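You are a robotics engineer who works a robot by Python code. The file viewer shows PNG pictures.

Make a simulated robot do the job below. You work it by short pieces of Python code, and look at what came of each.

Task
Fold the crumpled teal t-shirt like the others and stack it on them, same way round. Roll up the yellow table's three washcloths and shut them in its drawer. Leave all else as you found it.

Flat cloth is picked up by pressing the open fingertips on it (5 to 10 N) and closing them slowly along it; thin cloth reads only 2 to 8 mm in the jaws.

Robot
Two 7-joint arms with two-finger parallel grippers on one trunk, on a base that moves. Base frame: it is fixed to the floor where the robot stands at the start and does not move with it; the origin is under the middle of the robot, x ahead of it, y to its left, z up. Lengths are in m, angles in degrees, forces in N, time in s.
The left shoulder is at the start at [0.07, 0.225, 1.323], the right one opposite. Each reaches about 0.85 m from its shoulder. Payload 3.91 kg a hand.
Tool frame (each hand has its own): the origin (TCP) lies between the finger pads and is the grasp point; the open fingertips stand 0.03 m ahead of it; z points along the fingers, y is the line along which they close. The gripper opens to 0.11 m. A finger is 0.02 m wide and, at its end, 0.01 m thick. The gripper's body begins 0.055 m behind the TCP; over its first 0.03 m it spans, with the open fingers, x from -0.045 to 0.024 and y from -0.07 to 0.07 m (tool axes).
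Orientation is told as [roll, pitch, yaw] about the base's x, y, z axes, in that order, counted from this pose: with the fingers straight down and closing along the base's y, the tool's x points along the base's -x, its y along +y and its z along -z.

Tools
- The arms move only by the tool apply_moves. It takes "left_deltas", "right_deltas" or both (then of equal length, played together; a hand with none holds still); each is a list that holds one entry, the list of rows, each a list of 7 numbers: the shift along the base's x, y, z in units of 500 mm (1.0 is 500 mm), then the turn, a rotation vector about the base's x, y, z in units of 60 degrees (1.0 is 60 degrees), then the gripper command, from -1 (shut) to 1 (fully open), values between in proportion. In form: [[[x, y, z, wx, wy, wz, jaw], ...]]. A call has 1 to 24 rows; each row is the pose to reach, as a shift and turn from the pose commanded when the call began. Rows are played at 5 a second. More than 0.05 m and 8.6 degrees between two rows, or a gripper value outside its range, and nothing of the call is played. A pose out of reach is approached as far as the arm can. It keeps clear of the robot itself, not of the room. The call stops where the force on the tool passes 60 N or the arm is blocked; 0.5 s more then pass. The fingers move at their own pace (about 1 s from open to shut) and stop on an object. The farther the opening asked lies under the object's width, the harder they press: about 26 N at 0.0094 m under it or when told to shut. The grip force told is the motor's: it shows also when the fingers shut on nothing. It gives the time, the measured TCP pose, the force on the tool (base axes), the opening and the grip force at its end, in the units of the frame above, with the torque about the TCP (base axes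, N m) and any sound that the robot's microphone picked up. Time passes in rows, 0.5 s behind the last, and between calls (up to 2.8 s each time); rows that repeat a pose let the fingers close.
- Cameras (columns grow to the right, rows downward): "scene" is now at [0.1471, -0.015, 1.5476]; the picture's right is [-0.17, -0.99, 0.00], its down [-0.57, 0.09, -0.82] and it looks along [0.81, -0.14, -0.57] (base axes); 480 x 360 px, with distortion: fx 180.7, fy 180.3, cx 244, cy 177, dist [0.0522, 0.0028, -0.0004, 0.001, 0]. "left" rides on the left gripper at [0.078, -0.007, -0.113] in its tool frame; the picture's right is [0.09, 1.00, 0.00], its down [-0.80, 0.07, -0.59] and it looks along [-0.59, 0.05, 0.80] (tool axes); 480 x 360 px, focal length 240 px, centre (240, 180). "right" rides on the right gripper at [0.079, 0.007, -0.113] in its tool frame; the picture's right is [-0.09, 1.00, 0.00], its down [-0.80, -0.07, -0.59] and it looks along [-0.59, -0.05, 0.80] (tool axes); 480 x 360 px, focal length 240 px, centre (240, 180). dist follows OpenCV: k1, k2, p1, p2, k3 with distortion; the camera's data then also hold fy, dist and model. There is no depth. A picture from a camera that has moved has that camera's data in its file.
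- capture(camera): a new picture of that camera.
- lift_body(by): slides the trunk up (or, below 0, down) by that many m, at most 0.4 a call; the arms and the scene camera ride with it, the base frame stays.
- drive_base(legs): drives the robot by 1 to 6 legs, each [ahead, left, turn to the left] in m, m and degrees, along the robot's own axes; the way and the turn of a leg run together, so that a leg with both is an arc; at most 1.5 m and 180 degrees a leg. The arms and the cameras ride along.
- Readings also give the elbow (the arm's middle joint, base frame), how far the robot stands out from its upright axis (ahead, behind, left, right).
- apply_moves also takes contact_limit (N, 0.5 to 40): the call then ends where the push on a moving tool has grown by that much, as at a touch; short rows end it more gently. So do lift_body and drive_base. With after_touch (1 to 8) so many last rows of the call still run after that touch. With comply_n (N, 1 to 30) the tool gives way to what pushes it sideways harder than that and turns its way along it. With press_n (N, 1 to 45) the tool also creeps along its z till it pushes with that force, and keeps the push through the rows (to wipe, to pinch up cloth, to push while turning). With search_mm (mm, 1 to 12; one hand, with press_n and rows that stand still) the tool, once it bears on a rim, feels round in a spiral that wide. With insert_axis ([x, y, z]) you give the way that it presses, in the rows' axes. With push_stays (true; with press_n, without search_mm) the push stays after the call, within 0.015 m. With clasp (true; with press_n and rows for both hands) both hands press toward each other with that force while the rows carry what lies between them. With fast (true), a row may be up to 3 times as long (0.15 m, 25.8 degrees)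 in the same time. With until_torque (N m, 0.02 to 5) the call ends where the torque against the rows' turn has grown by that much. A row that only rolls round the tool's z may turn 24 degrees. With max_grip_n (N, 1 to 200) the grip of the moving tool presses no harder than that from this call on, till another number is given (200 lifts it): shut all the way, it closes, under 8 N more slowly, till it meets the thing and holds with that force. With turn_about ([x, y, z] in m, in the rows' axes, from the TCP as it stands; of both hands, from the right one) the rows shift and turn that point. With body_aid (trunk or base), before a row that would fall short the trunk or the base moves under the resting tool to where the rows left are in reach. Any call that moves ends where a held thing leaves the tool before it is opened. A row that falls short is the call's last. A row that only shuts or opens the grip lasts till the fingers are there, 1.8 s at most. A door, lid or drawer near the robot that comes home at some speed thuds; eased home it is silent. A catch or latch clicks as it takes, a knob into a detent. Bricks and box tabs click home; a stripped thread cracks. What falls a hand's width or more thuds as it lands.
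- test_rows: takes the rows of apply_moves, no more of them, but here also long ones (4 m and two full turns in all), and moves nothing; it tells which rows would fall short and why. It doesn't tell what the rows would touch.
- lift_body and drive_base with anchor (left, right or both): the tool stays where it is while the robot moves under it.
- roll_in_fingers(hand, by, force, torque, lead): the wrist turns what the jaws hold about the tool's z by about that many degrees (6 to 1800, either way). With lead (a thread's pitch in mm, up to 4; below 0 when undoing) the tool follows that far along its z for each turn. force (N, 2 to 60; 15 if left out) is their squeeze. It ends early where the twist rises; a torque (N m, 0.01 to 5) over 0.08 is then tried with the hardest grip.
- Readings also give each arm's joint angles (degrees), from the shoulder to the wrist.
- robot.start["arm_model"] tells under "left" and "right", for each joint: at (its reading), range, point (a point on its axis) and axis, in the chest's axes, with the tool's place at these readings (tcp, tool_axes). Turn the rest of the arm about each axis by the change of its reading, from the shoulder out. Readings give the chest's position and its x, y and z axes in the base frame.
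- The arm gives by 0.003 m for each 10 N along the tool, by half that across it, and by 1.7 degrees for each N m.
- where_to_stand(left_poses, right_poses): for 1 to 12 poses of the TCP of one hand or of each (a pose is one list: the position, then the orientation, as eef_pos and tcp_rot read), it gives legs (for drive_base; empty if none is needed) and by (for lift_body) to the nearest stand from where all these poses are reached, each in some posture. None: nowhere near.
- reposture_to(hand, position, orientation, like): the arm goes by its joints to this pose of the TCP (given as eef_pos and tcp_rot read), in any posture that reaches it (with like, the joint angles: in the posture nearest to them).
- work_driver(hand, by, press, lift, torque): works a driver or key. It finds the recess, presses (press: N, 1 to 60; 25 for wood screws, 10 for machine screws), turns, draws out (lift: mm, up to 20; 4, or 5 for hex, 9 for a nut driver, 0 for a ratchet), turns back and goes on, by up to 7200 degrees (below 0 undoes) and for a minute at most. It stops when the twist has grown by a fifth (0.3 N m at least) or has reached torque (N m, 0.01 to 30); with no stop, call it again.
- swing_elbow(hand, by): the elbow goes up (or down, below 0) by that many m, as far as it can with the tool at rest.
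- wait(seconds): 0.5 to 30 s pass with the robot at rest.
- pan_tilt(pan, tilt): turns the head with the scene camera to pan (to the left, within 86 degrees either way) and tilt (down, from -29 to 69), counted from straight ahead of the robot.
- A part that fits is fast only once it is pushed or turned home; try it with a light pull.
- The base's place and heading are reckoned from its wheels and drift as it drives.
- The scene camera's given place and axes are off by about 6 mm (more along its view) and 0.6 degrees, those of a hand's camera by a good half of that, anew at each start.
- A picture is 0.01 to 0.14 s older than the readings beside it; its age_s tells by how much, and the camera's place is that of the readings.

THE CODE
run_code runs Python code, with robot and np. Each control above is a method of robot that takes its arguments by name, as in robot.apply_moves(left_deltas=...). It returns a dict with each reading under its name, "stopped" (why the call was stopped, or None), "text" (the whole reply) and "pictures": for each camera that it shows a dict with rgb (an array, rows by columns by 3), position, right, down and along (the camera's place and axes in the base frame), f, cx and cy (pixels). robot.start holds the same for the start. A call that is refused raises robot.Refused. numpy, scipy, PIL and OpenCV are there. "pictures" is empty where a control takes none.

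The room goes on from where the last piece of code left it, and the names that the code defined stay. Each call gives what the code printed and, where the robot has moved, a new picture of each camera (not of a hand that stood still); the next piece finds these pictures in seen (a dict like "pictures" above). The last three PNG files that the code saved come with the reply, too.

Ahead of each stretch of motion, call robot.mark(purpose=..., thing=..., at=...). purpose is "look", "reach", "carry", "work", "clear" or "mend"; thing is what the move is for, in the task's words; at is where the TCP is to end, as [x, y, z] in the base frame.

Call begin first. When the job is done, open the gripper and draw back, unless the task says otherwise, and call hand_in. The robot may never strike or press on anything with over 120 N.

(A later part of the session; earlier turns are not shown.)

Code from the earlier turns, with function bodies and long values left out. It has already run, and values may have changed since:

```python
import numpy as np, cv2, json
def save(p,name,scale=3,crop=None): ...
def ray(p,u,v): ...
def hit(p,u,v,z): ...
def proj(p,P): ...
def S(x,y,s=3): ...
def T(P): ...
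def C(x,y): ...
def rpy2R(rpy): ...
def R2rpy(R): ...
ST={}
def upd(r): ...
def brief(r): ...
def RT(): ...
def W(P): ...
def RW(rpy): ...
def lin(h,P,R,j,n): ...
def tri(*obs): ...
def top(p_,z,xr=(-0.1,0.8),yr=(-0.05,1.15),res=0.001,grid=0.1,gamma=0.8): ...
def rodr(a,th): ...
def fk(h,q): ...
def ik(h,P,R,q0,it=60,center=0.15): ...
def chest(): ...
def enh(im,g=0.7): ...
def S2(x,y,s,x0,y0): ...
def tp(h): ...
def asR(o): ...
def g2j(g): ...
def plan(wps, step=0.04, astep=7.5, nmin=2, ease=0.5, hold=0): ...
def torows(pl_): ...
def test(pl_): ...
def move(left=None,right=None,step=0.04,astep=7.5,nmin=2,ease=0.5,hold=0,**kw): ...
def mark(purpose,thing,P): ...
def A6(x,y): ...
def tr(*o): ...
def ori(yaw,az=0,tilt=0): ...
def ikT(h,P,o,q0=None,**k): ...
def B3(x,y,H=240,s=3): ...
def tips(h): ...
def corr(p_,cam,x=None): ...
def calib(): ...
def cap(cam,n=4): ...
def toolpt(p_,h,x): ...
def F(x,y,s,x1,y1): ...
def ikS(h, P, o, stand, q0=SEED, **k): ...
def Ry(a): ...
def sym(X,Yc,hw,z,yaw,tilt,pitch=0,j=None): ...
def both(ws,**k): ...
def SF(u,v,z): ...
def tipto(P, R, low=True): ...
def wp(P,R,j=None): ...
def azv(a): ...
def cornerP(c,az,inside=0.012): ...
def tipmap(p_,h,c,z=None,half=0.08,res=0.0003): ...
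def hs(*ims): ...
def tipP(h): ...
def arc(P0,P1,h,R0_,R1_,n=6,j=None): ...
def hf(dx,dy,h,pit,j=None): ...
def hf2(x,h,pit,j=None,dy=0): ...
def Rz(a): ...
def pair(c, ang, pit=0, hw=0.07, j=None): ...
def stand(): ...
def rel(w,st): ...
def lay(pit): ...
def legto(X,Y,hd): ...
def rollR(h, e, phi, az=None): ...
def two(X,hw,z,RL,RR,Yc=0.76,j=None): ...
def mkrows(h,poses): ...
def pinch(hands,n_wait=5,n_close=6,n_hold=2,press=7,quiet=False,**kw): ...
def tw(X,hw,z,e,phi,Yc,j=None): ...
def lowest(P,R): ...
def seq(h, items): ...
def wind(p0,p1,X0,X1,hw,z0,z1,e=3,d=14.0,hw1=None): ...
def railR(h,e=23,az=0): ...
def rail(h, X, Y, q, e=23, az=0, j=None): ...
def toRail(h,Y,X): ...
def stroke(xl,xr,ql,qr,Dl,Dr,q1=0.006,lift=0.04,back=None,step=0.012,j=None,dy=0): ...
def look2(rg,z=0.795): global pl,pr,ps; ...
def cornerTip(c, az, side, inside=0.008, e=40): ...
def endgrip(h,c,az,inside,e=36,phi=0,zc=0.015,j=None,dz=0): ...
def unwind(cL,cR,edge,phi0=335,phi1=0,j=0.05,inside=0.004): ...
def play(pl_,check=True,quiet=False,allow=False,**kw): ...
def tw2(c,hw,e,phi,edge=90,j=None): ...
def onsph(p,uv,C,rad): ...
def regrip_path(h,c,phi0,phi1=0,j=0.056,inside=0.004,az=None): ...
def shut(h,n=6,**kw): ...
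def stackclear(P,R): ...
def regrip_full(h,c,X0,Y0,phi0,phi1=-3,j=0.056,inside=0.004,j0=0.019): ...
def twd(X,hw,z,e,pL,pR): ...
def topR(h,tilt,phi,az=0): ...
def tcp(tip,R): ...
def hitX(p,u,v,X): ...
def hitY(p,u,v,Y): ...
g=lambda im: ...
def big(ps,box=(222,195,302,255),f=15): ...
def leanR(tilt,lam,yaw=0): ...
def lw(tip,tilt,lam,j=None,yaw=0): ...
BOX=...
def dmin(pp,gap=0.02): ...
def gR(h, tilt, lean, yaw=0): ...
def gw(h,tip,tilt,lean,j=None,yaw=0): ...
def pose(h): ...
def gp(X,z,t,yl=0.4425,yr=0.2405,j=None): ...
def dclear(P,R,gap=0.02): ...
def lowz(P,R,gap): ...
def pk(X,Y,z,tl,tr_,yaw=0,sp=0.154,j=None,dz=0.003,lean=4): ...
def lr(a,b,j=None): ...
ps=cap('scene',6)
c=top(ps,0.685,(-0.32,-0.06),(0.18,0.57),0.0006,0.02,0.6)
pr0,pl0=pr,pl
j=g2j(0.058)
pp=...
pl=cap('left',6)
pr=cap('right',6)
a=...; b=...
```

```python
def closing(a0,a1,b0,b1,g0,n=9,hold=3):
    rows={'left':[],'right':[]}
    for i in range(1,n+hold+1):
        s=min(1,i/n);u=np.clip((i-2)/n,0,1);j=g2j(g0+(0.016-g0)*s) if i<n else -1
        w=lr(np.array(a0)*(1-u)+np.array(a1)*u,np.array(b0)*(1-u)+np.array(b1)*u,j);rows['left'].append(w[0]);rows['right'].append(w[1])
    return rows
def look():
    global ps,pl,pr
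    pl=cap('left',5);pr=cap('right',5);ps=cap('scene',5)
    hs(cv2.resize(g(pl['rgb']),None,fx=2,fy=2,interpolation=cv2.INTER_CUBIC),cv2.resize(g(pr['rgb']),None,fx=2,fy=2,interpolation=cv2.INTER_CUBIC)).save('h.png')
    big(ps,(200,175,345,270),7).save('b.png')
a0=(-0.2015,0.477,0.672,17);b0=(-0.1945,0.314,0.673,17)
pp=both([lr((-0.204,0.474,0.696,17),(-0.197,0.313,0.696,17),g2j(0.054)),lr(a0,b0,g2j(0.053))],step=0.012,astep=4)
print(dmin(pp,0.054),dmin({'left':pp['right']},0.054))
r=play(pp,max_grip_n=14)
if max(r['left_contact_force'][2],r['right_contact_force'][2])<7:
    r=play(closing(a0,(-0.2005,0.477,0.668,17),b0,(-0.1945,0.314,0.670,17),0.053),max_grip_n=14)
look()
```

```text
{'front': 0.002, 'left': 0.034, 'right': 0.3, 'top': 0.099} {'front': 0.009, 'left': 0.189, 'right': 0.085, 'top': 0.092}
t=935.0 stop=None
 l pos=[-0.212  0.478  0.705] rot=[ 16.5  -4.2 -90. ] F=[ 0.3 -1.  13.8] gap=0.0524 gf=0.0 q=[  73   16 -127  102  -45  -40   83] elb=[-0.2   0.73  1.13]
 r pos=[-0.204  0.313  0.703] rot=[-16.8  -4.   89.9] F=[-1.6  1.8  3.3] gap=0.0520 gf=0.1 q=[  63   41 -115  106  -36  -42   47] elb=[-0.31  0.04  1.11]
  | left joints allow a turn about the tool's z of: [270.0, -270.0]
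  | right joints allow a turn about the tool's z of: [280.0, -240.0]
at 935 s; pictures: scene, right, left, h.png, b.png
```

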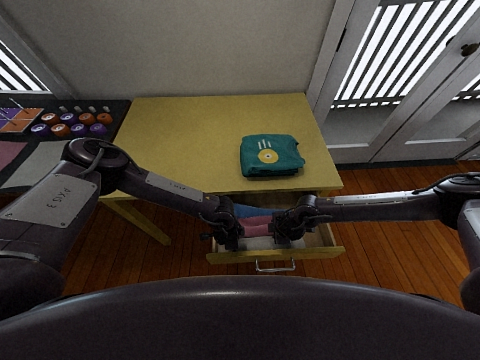

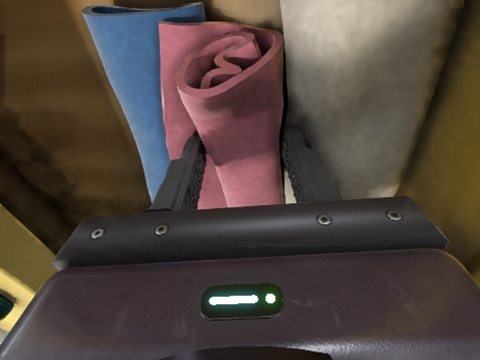

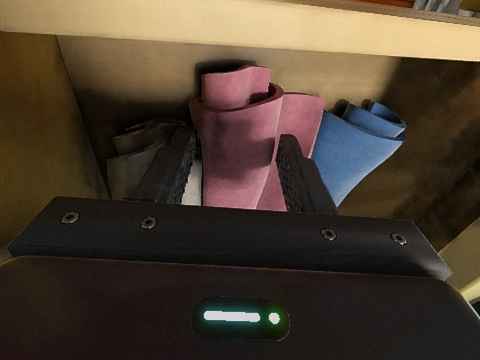

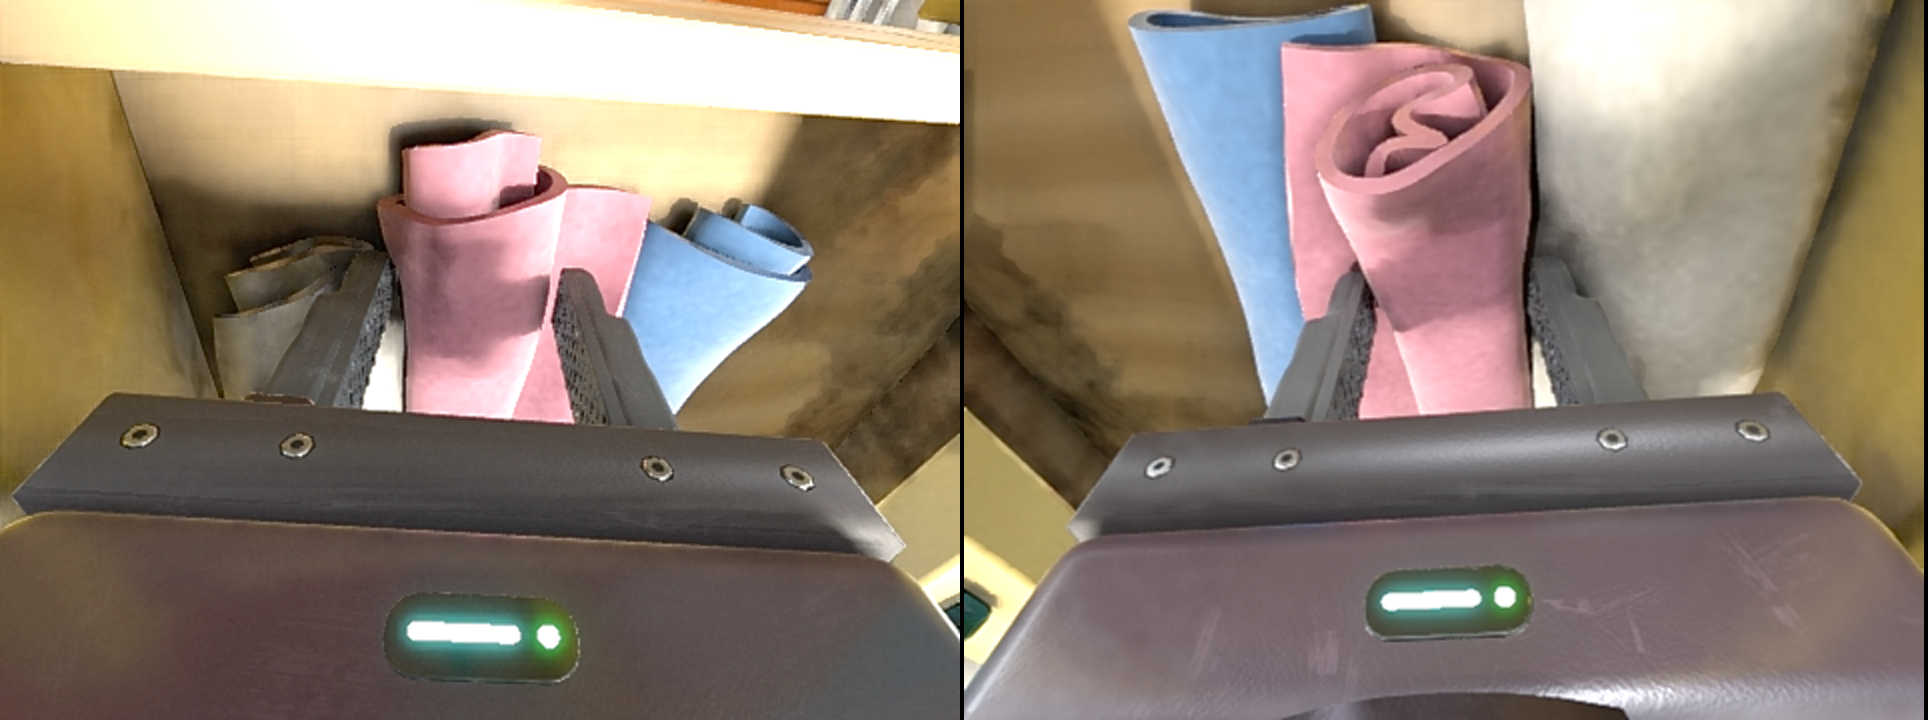

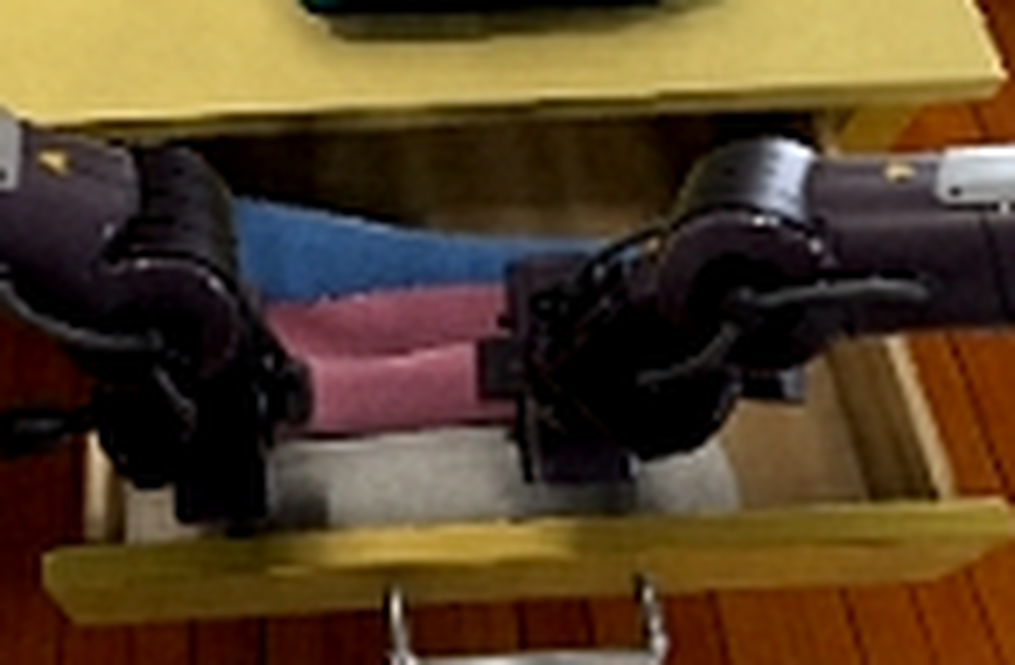

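```python
print([k for k in r if k.startswith('left')]);print(np.round(RT().T@np.array(r['left_torque'] if 'left_torque' in r else r[[k for k in r if k.startswith('left') and 'torque' in k][0]]),2),tipP('left'))
```

```text
['left_eef_pos', 'left_tcp_rot', 'left_contact_force', 'left_wrist_torque', 'left_finger_gap', 'left_finger_force', 'left_joint angles', 'left_elbow', "left joints allow a turn about the tool's z of"]
[-0.05  0.91 -0.01] [-0.203  0.476  0.677]
at 935 s; pictures: none, as the robot has not moved
```

```python
a0=(-0.1975,0.476,0.680,13);b0=(-0.1945,0.314,0.6745,17)
pp=both([lr(a0,b0,g2j(0.05))],step=0.004,astep=2,nmin=3)
c=closing(a0,(-0.1985,0.476,0.669,13),b0,(-0.1945,0.314,0.670,17),0.05)
for h in pp: pp[h]+=c[h]
r=play(pp,max_grip_n=14)
look()
```

```text
t=943.8 stop=None
 l pos=[-0.204  0.479  0.697] rot=[ 13.7  -3.9 -90.1] F=[ 0.7  0.  10.4] gap=0.0133 gf=11.8 q=[  73   16 -126   99  -45  -35   80] elb=[-0.2   0.73  1.12]
 r pos=[-0.202  0.312  0.699] rot=[-16.9  -4.4  90.2] F=[-1.9 -0.5  3. ] gap=0.0139 gf=12.5 q=[  63   41 -115  106  -34  -41   46] elb=[-0.31  0.03  1.1 ]
  | left joints allow a turn about the tool's z of: [270.0, -270.0]
  | right joints allow a turn about the tool's z of: [280.0, -240.0]
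at 944 s; pictures: scene, right, left, h.png, b.png
```

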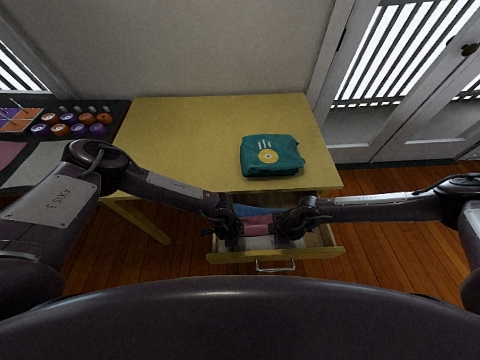

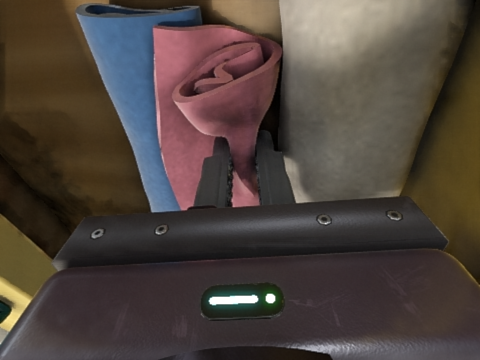

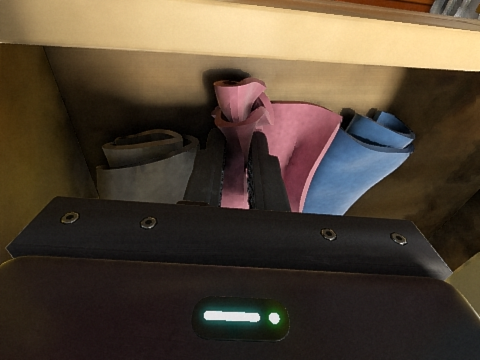

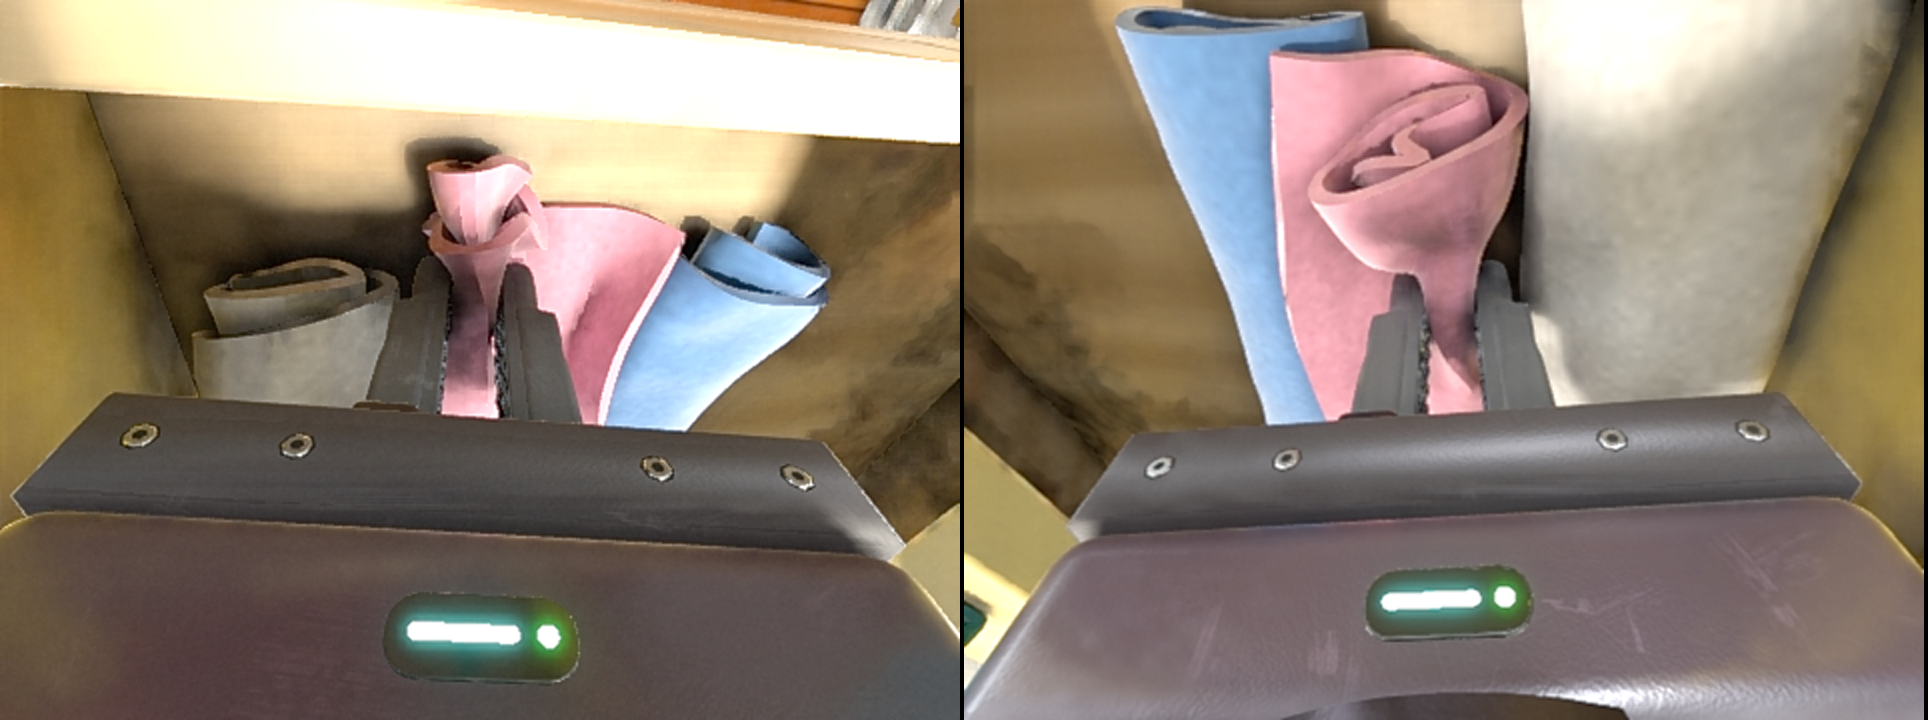

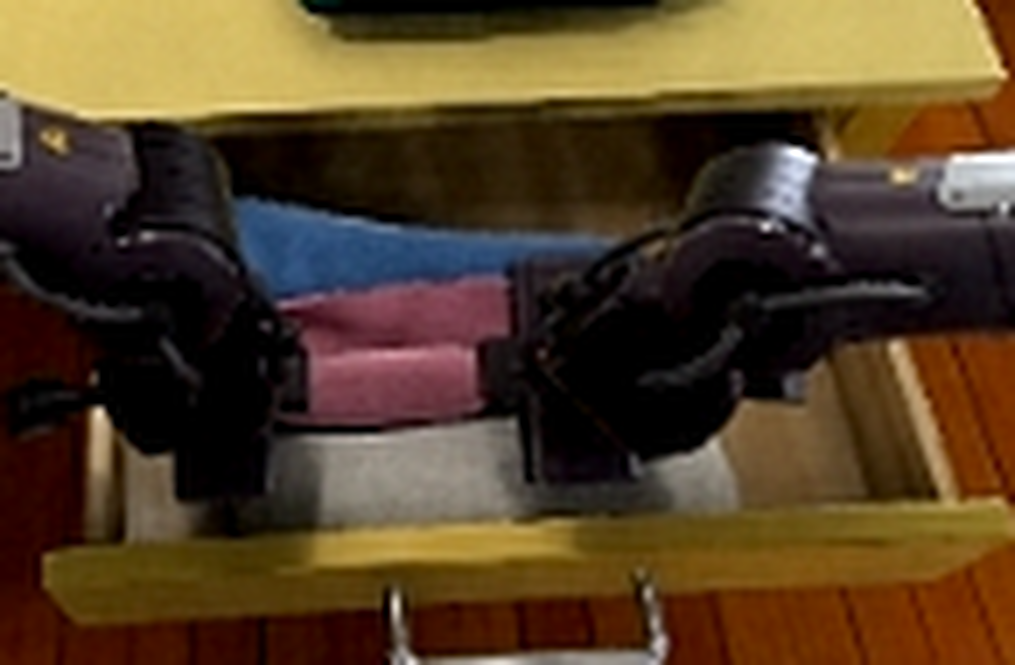

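```python
P,R=tp('right');c,A=chest();p_,R_,pts,axs=fk('right',np.array(ST['right_joint angles']))
print([np.round(R.T@(T(c+A@q)-P),3) for q in pts[3:]])
def armclear(h,w):
    q,e,m=ikT(h,w[0],w[1]);pts=fk(h,q)[2];c,A=chest();X=[T(c+A@x) for x in pts]
    lo,hi=np.array((-0.02,0.17,0.78)),np.array((0.19,0.43,0.85))
    S=[X[3]+(X[5]-X[3])*t for t in np.linspace(0,1,12)]+[X[5]+(w[0]-X[5])*t for t in np.linspace(0,0.6,8)]
    return q.round(),round(e,3),round(m),round(min(np.linalg.norm(np.maximum(0,np.maximum(lo-s,s-hi))) for s in S),3)
for t in(-30,-35,-40):
    w=lr((-0.217,0.476,0.680,t),(-0.212,0.314,0.681,t))
    print(t,dclear(*w[0][:2]),dclear(*w[1][:2],0.05),armclear('left',w[0]),armclear('right',w[1]))
```

```text
[array([ 0.246, -0.019, -0.44 ]), array([ 0.034, -0.032, -0.249]), array([-0.   ,  0.003, -0.192]), array([-0.   ,  0.003, -0.137])]
-30 {'front': 0.058, 'left': 0.028, 'right': 0.307, 'top': 0.03} {'front': 0.05, 'left': 0.187, 'right': 0.083, 'top': 0.025} (array([  68.,    8., -113.,   62.,  -69.,   20.,   57.]), np.float64(0.0), 15, np.float64(0.107)) (array([  70.,   16., -116.,   64.,  -71.,   20.,   45.]), np.float64(0.0), 13, np.float64(0.085))
-35 {'front': 0.059, 'left': 0.022, 'right': 0.306, 'top': 0.017} {'front': 0.051, 'left': 0.186, 'right': 0.08, 'top': 0.013} (array([  68.,    3., -118.,   54.,  -70.,   30.,   53.]), np.float64(0.0), 14, np.float64(0.092)) (array([  70.,   10., -122.,   55.,  -73.,   30.,   41.]), np.float64(0.0), 11, np.float64(0.067))
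-40 {'front': 0.06, 'left': 0.014, 'right': 0.306, 'top': 0.003} {'front': 0.053, 'left': 0.186, 'right': 0.077, 'top': 0.0} (array([  68.,   -4., -128.,   44.,  -70.,   43.,   50.]), np.float64(0.0), 14, np.float64(0.08)) (array([  70.,    2., -131.,   44.,  -75.,   43.,   36.]), np.float64(0.0), 9, np.float64(0.051))
at 944 s; pictures: none, as the robot has not moved
```

```python
pp=both([lr((-0.205,0.476,0.677,-2),(-0.201,0.314,0.678,1)),lr((-0.214,0.476,0.682,-19),(-0.208,0.314,0.683,-16)),lr((-0.220,0.476,0.683,-34),(-0.214,0.314,0.684,-32))],step=0.01,astep=5)
print(len(pp['left']),dmin(pp),dmin({'left':pp['right']}))
r=play(pp);look()
```

```text
11 {'front': 0.014, 'left': 0.026, 'right': 0.307, 'top': 0.023} {'front': 0.013, 'left': 0.187, 'right': 0.083, 'top': 0.023}
t=946.6 stop=None
 l pos=[-0.203  0.478  0.705] rot=[-33.9  -3.7 -90. ] F=[-1.1  0.6 -0.9] gap=0.0112 gf=12.8 q=[  71    5 -122   61  -65   30   60] elb=[-0.2   0.67  1.11]
 r pos=[-0.198  0.312  0.708] rot=[31.4 -3.8 90.1] F=[ 0.1 -1.2  1.5] gap=0.0133 gf=12.5 q=[  69   16 -114   64  -74   19   44] elb=[-0.24  0.15  1.11]
  | left joints allow a turn about the tool's z of: [250.0, -120.0]
  | right joints allow a turn about the tool's z of: [130.0, -230.0]
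at 947 s; pictures: scene, right, left, h.png, b.png
```

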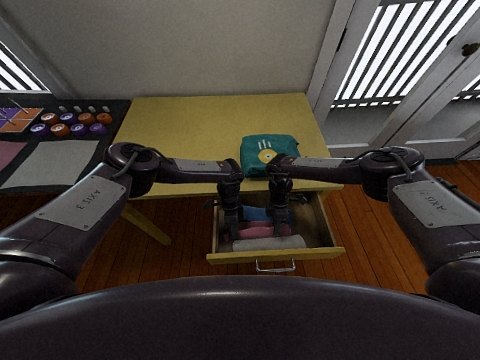

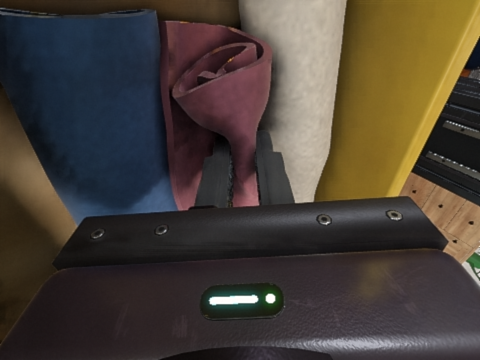

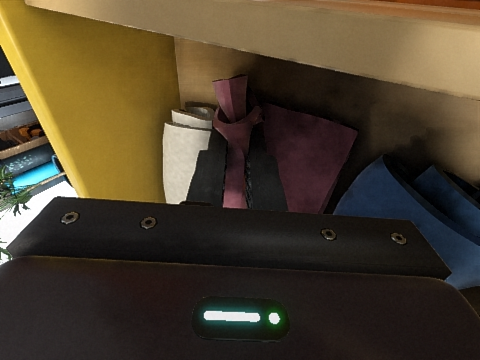

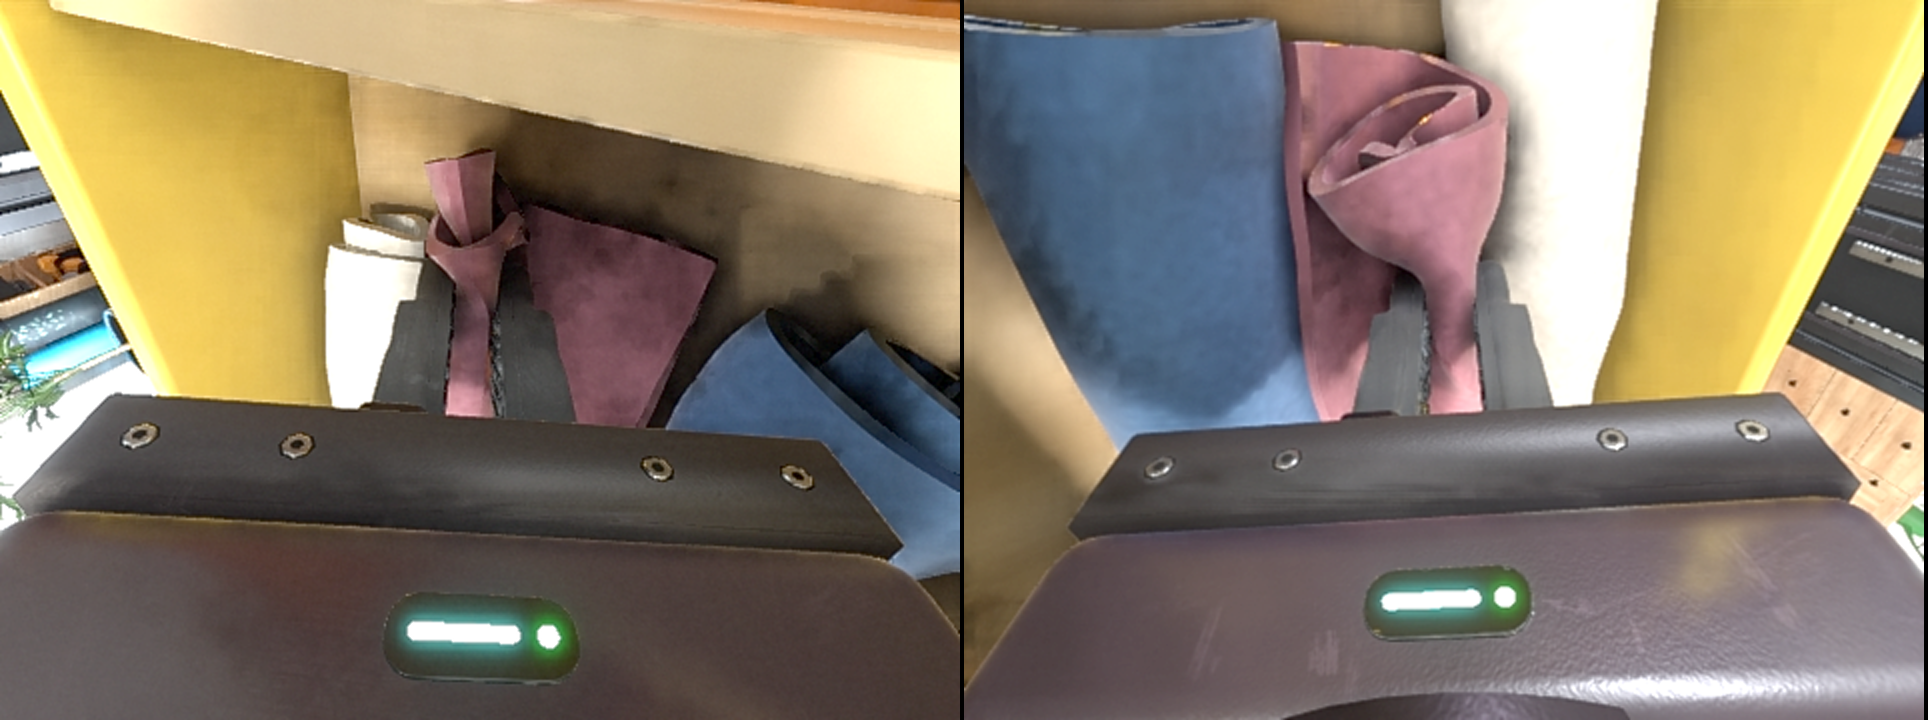

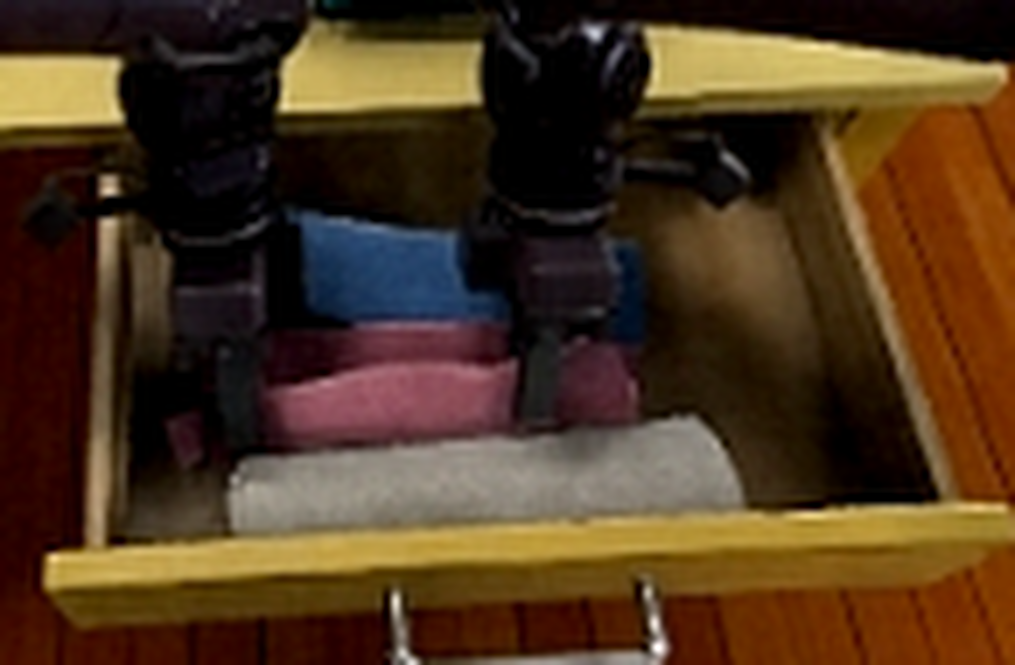

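```python
pp=both([lr((-0.224,0.476,0.695,-37),(-0.218,0.314,0.693,-34)),lr((-0.222,0.476,0.706,-40),(-0.217,0.314,0.701,-36))],step=0.007,astep=3)
w=(pp['left'][-1],pp['right'][-1])
print(len(pp['left']),dmin(pp,0.05),dmin({'left':pp['right']},0.05),armclear('left',w[0]),armclear('right',w[1]))
r=play(pp);look()
hs(top(pl,0.66,(-0.28,-0.1),(0.40,0.56),0.0003,0.02,0.6),top(pr,0.662,(-0.28,-0.1),(0.21,0.37),0.0003,0.02,0.6),top(ps,0.662,(-0.28,-0.1),(0.21,0.56),0.0005,0.02,0.6)).save('m.png')
```

```text
4 {'front': 0.04, 'left': 0.027, 'right': 0.306, 'top': 0.02} {'front': 0.045, 'left': 0.186, 'right': 0.084, 'top': 0.024} (array([  72.,    1., -123.,   55.,  -71.,   39.,   55.]), np.float64(0.0), 13, np.float64(0.087)) (array([  73.,   12., -123.,   62.,  -73.,   31.,   44.]), np.float64(0.0), 11, np.float64(0.073))
t=948.7 stop=None
 l pos=[-0.203  0.478  0.729] rot=[-40.1  -4.2 -89.9] F=[-1.   2.  -2.5] gap=0.0112 gf=12.2 q=[  73    3 -123   58  -70   39   56] elb=[-0.2   0.66  1.12]
 r pos=[-0.199  0.313  0.725] rot=[36.4 -3.8 90.1] F=[ 0.  -0.2  0.2] gap=0.0133 gf=12.8 q=[  74   12 -122   62  -73   31   44] elb=[-0.23  0.17  1.13]
  | left joints allow a turn about the tool's z of: [250.0, -120.0]
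  | right joints allow a turn about the tool's z of: [130.0, -230.0]
at 949 s; pictures: scene, right, left, h.png, b.png, m.png
```

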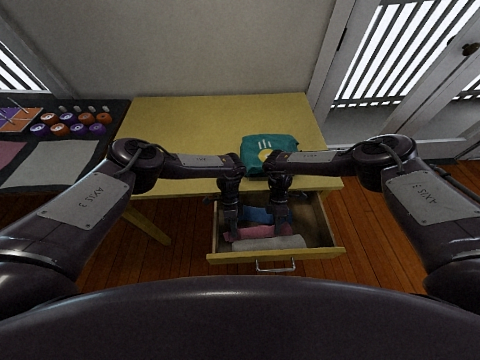

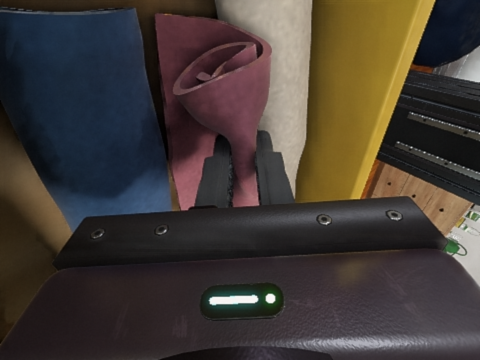

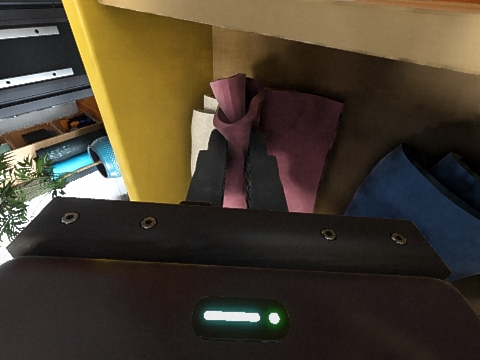

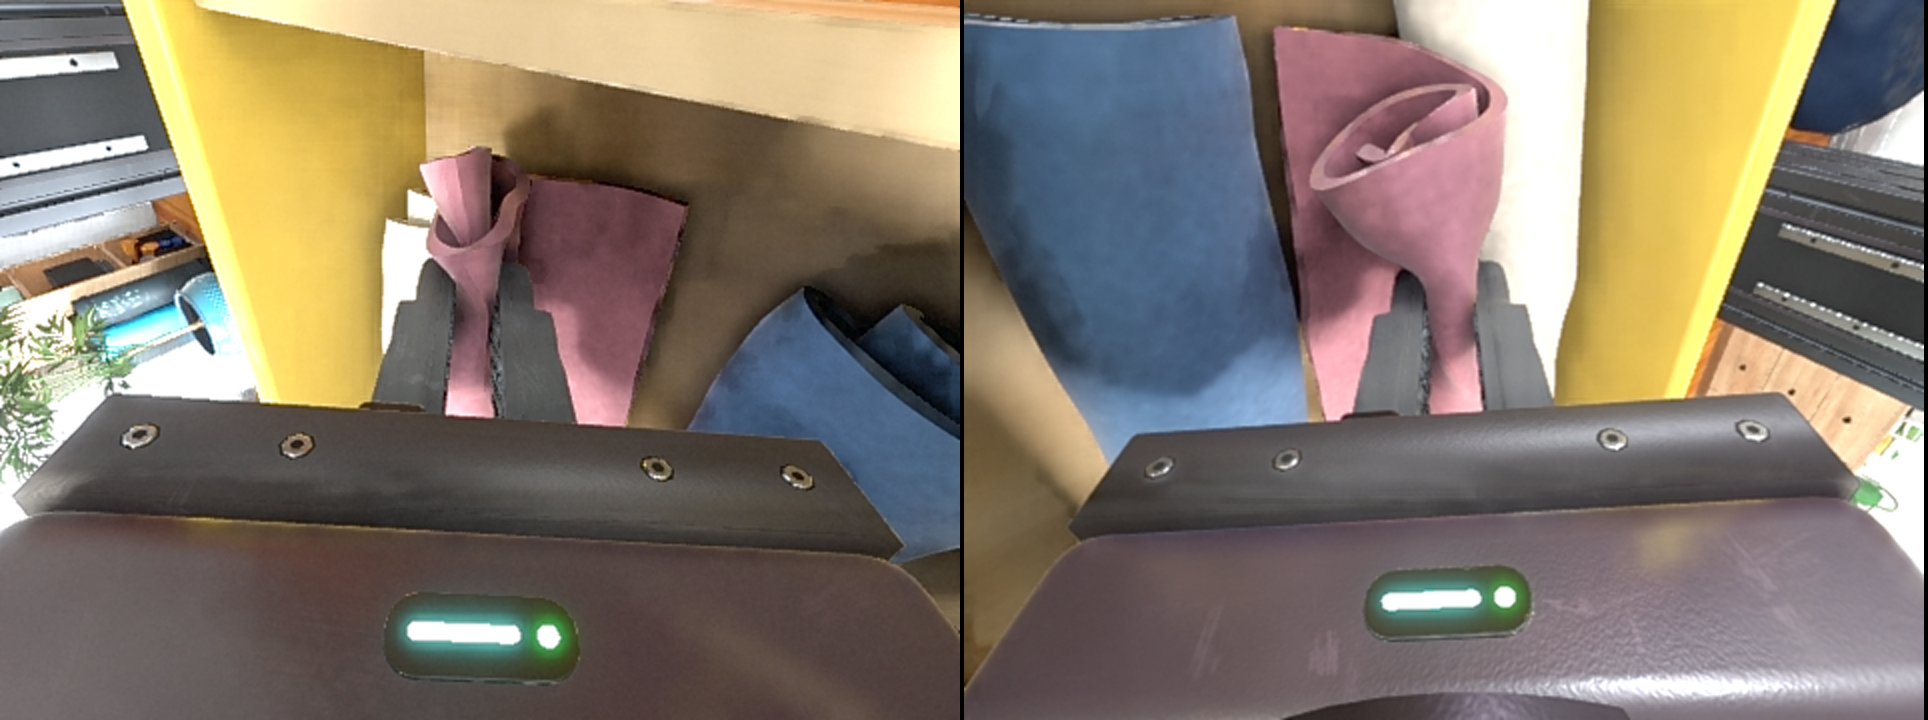

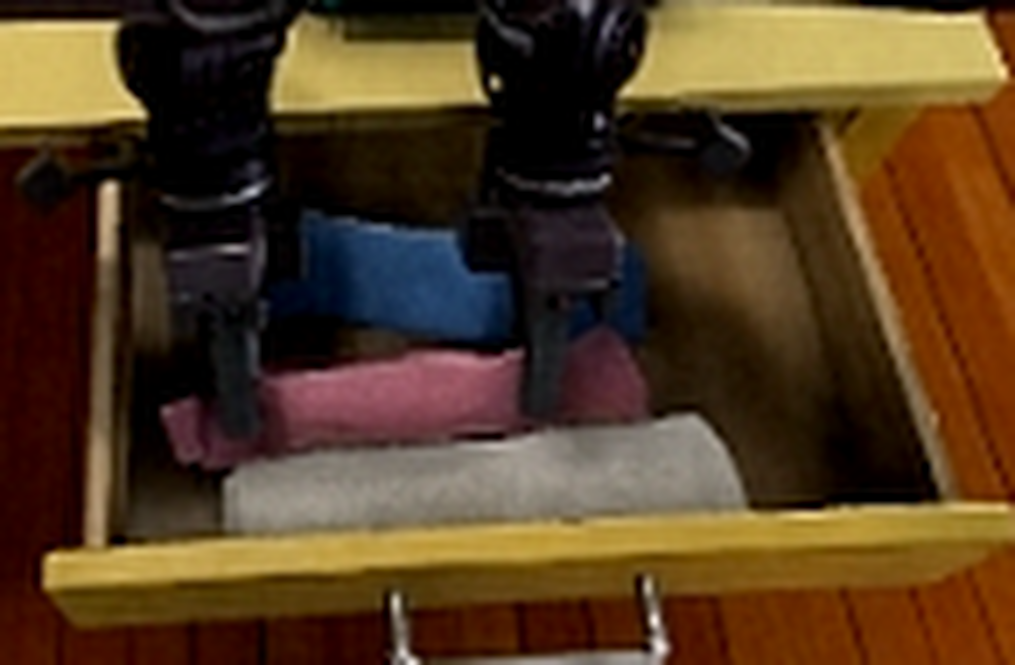

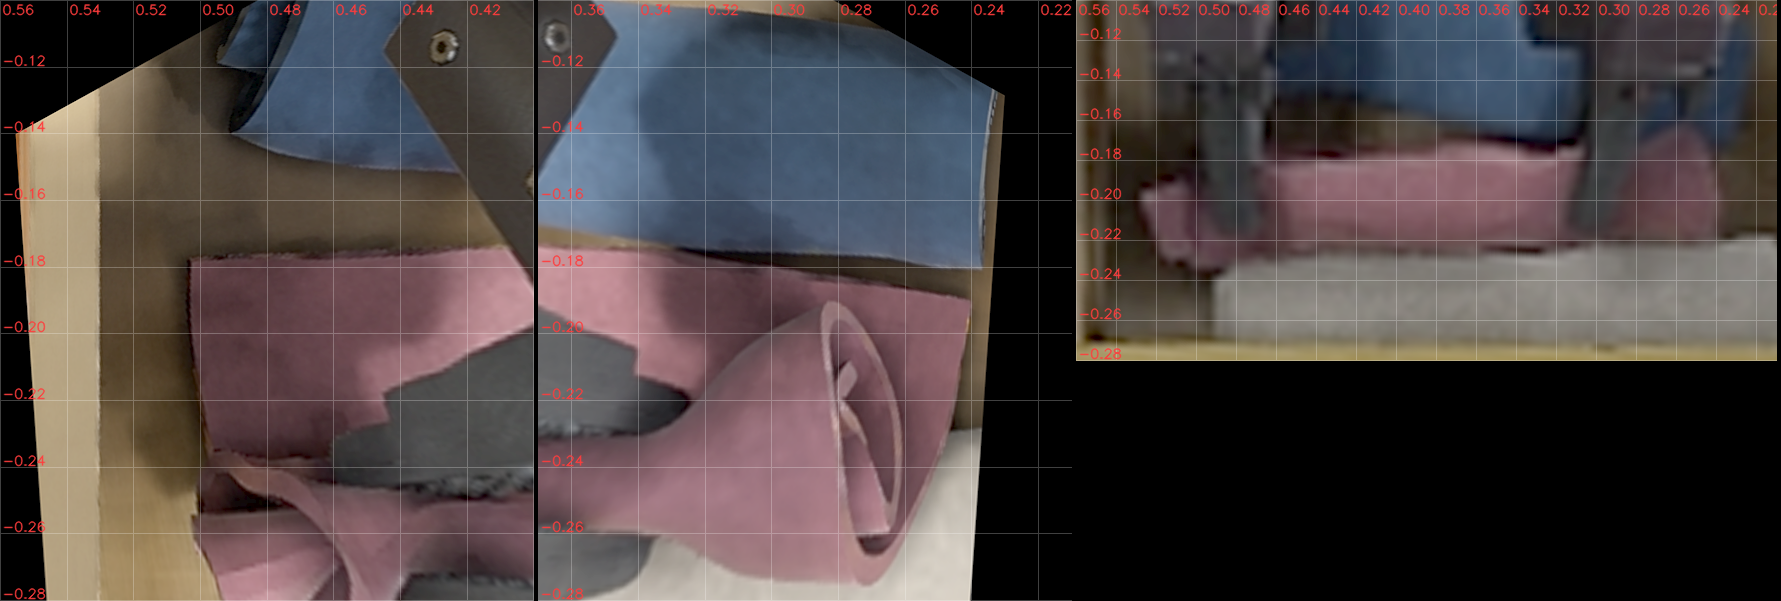

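```python
pp=both([lr((-0.223,0.476,0.711,-41),(-0.218,0.314,0.704,-36))],step=0.004,astep=3,nmin=2)
A0=np.array((-0.223,0.476,0.711,-41));A1=np.array((-0.198,0.476,0.702,-24));B0=np.array((-0.218,0.314,0.704,-36));B1=np.array((-0.194,0.314,0.707,-20))
for i in range(1,13):
    s=min(1,i/8);u=np.clip((i-1)/9,0,1);w=lr(A0+(A1-A0)*u,B0+(B1-B0)*u,g2j(0.016+0.062*s))
    pp['left'].append(w[0]);pp['right'].append(w[1])
print(dmin(pp,0.06),dmin({'left':pp['right']},0.06))
r=play(pp,max_grip_n=14);look()
```

```text
{'front': 0.039, 'left': 0.04, 'right': 0.306, 'top': 0.021} {'front': 0.042, 'left': 0.186, 'right': 0.091, 'top': 0.024}
t=956.4 stop=None
 l pos=[-0.187  0.478  0.729] rot=[-24.1  -4.  -89.9] F=[-0.3  2.3  0.2] gap=0.0782 gf=0.1 q=[  75   12 -118   75  -62   17   66] elb=[-0.2   0.71  1.14]
 r pos=[-0.184  0.312  0.735] rot=[19.9 -4.4 90.1] F=[-4.1  0.8  0.1] gap=0.0775 gf=0.1 q=[  77   24 -117   82  -64   11   54] elb=[-0.24  0.11  1.15]
  | left joints allow a turn about the tool's z of: [260.0, -120.0]
  | right joints allow a turn about the tool's z of: [130.0, -240.0]
at 956 s; pictures: scene, right, left, h.png, b.png
```

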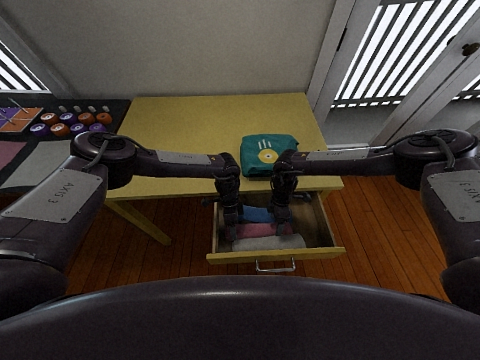

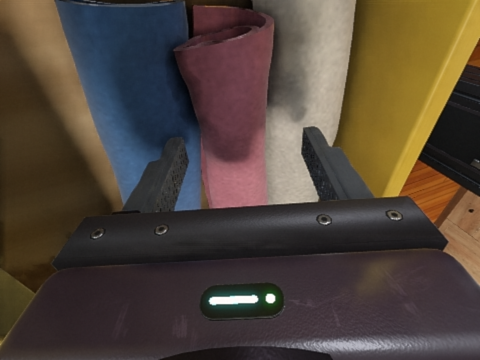

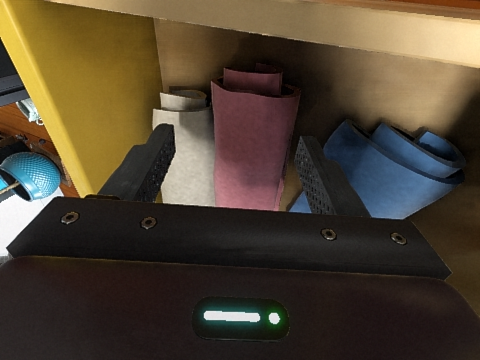

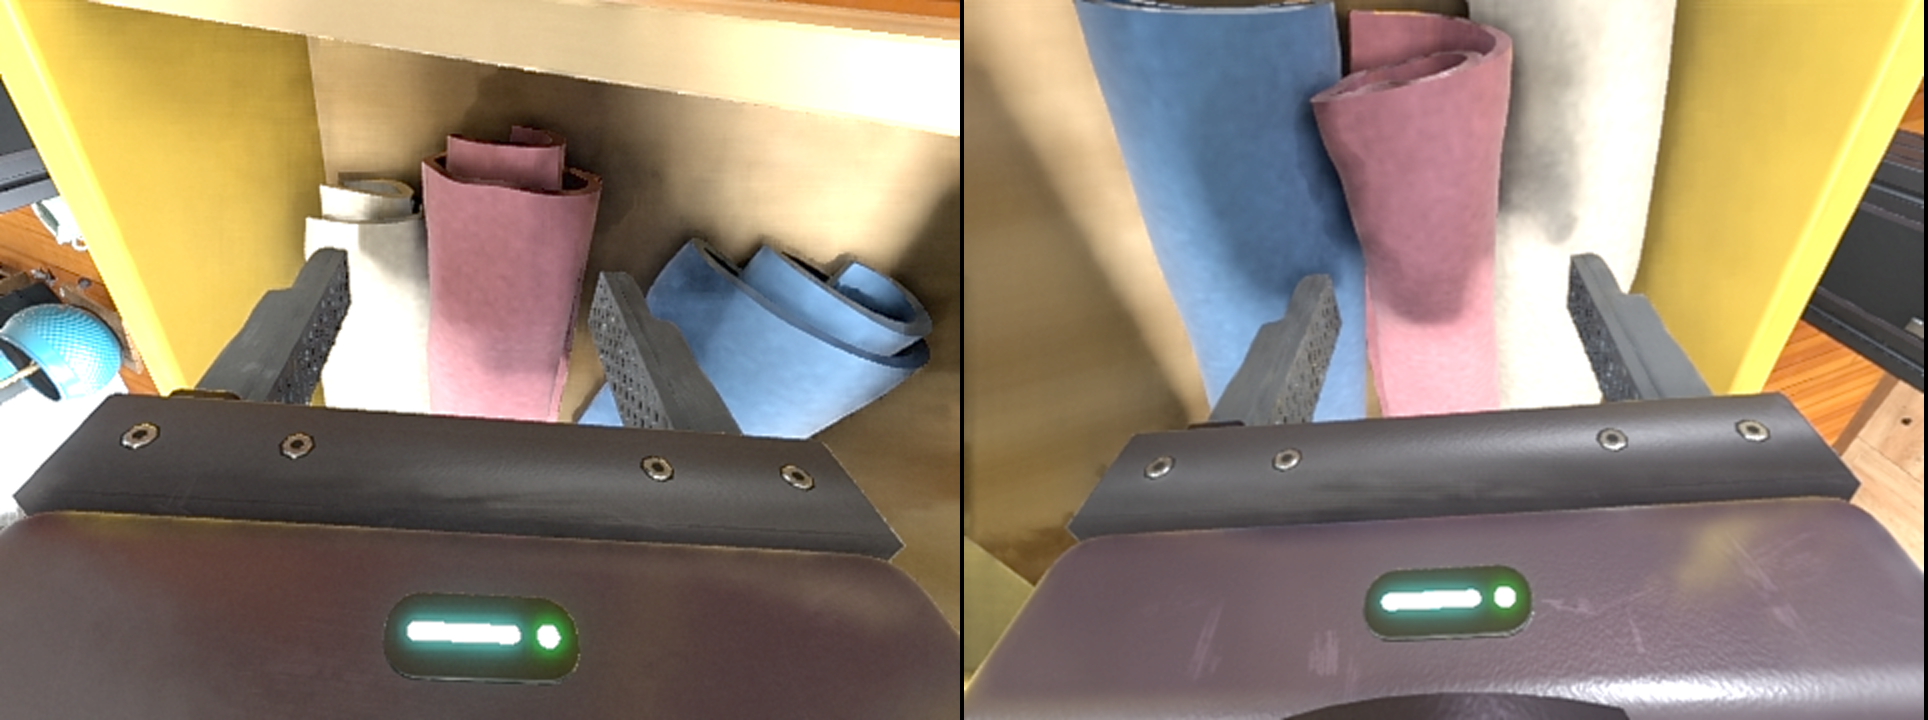

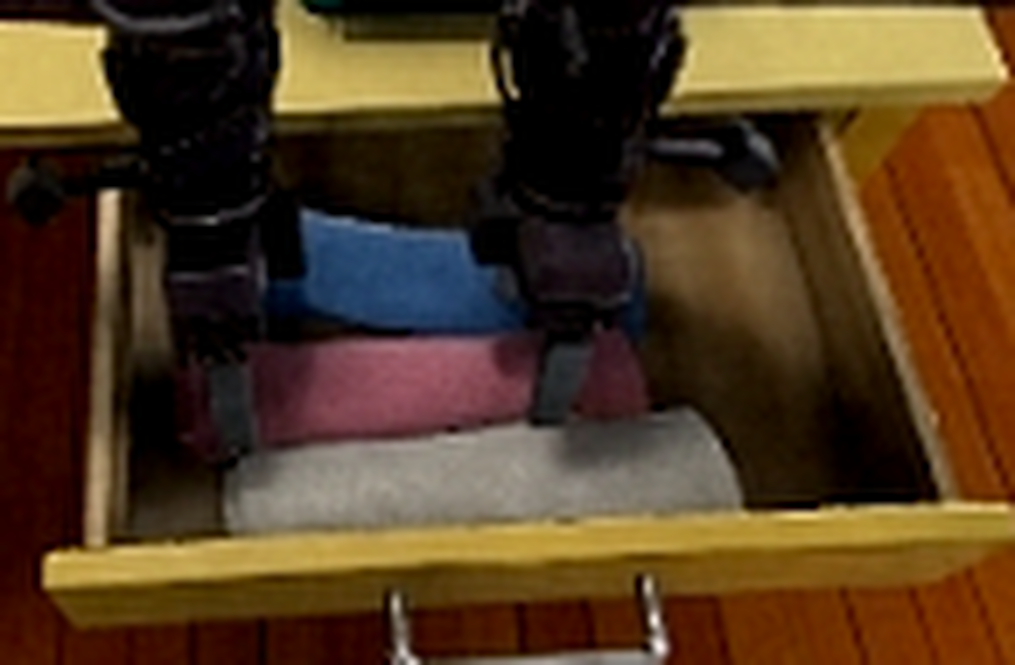

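```python
mark('clear','pink washcloth',(-0.24,0.29,0.83))
pp=both([lr((-0.195,0.478,0.735,-16),(-0.195,0.311,0.74,-10)),lr((-0.205,0.51,0.81,2),(-0.235,0.285,0.81,14))],step=0.022,astep=6)
print(len(pp['left']),dmin(pp,0.078),dmin({'left':pp['right']},0.078))
r=play(pp);look()
hs(top(pl,0.678,(-0.31,-0.05),(0.30,0.57),0.0004,0.02,0.6),top(pr,0.678,(-0.31,-0.05),(0.18,0.45),0.0004,0.02,0.6)).save('m.png')
qR=np.array(ST['right_joint angles'])
for e_,phi in[(22,90),(35,90),(45,90),(22,270),(35,270)]:
    print(e_,phi)
    for X in(-0.40,-0.36,-0.23,-0.11):
        q,e,m=ikT('right',np.array((X,0.337,0.705)),rollR('right',e_,phi,0),qR if phi==90 else np.array([-30,30,-60,95,60,10,115]));print('  ',X,q.round(),round(e,3),round(m))
```

```text
7 {'front': 0.049, 'left': 0.045, 'right': 0.31, 'top': 0.034} {'front': 0.041, 'left': 0.194, 'right': 0.114, 'top': 0.041}
t=958.3 stop=None
 l pos=[-0.206  0.512  0.839] rot=[  2.   -3.9 -90. ] F=[ 0.5  0.5 -0.1] gap=0.0782 gf=0.0 q=[  90   30 -115  117  -64  -13   88] elb=[-0.21  0.8   1.21]
 r pos=[-0.243  0.282  0.839] rot=[-14.   -3.8  89.7] F=[-0.5 -0.7 -1.3] gap=0.0775 gf=0.1 q=[  88   51 -120  133  -58  -34   70] elb=[-0.32 -0.01  1.21]
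  | left joints allow a turn about the tool's z of: [270.0, -90.0]
  | right joints allow a turn about the tool's z of: [100.0, -250.0]
22 90
   -0.4 [  38.    7. -146.   96.  -42. -114.  100.] 0.067 1
   -0.36 [  43.    7. -146.   96.  -45. -114.  102.] 0.039 1
   -0.23 [  57.    3. -146.   91.  -61. -103.  116.] 0.005 1
   -0.11 [  75.   -4. -146.   88.  -22.  -81.   93.] 0.134 1
35 90
   -0.4 [  41.   13. -142.  104.  -54. -114.  103.] 0.008 1
   -0.36 [  46.   12. -141.  104.  -59. -110.  106.] 0.0 5
   -0.23 [  68.    1. -146.  101.  -50.  -86.  110.] 0.043 1
   -0.11 [  38.   33. -108.   89.   46.  -50.  -24.] 0.0 38
45 90
   -0.4 [  45.   15. -139.  109.  -60. -105.  104.] 0.0 8
   -0.36 [  52.   13. -140.  109.  -59.  -98.  106.] 0.0 7
   -0.23 [  74.   12. -146.  108.   -8.  -76.   66.] 0.06 1
   -0.11 [  43.   36. -105.   94.   20.  -55.   -7.] 0.0 42
22 270
   -0.4 [-43.  23. -55.  92.  60.  19. 110.] 0.0 23
   -0.36 [-38.  23. -55.  94.  58.  14. 109.] 0.0 26
   -0.23 [-25.  21. -50.  93.  48.   1. 107.] 0.0 36
   -0.11 [-11.  14. -43.  84.  37.  -5. 107.] 0.0 37
35 270
   -0.4 [-39.  30. -62. 102.  62.  -1. 107.] 0.0 22
   -0.36 [-35.  30. -60. 104.  59.  -6. 106.] 0.0 25
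   -0.23 [-22.  25. -52. 101.  46. -18. 106.] 0.0 38
   -0.11 [-10.  16. -42.  91.  32. -24. 106.] 0.0 39
at 958 s; pictures: scene, right, left, h.png, b.png, m.png
```

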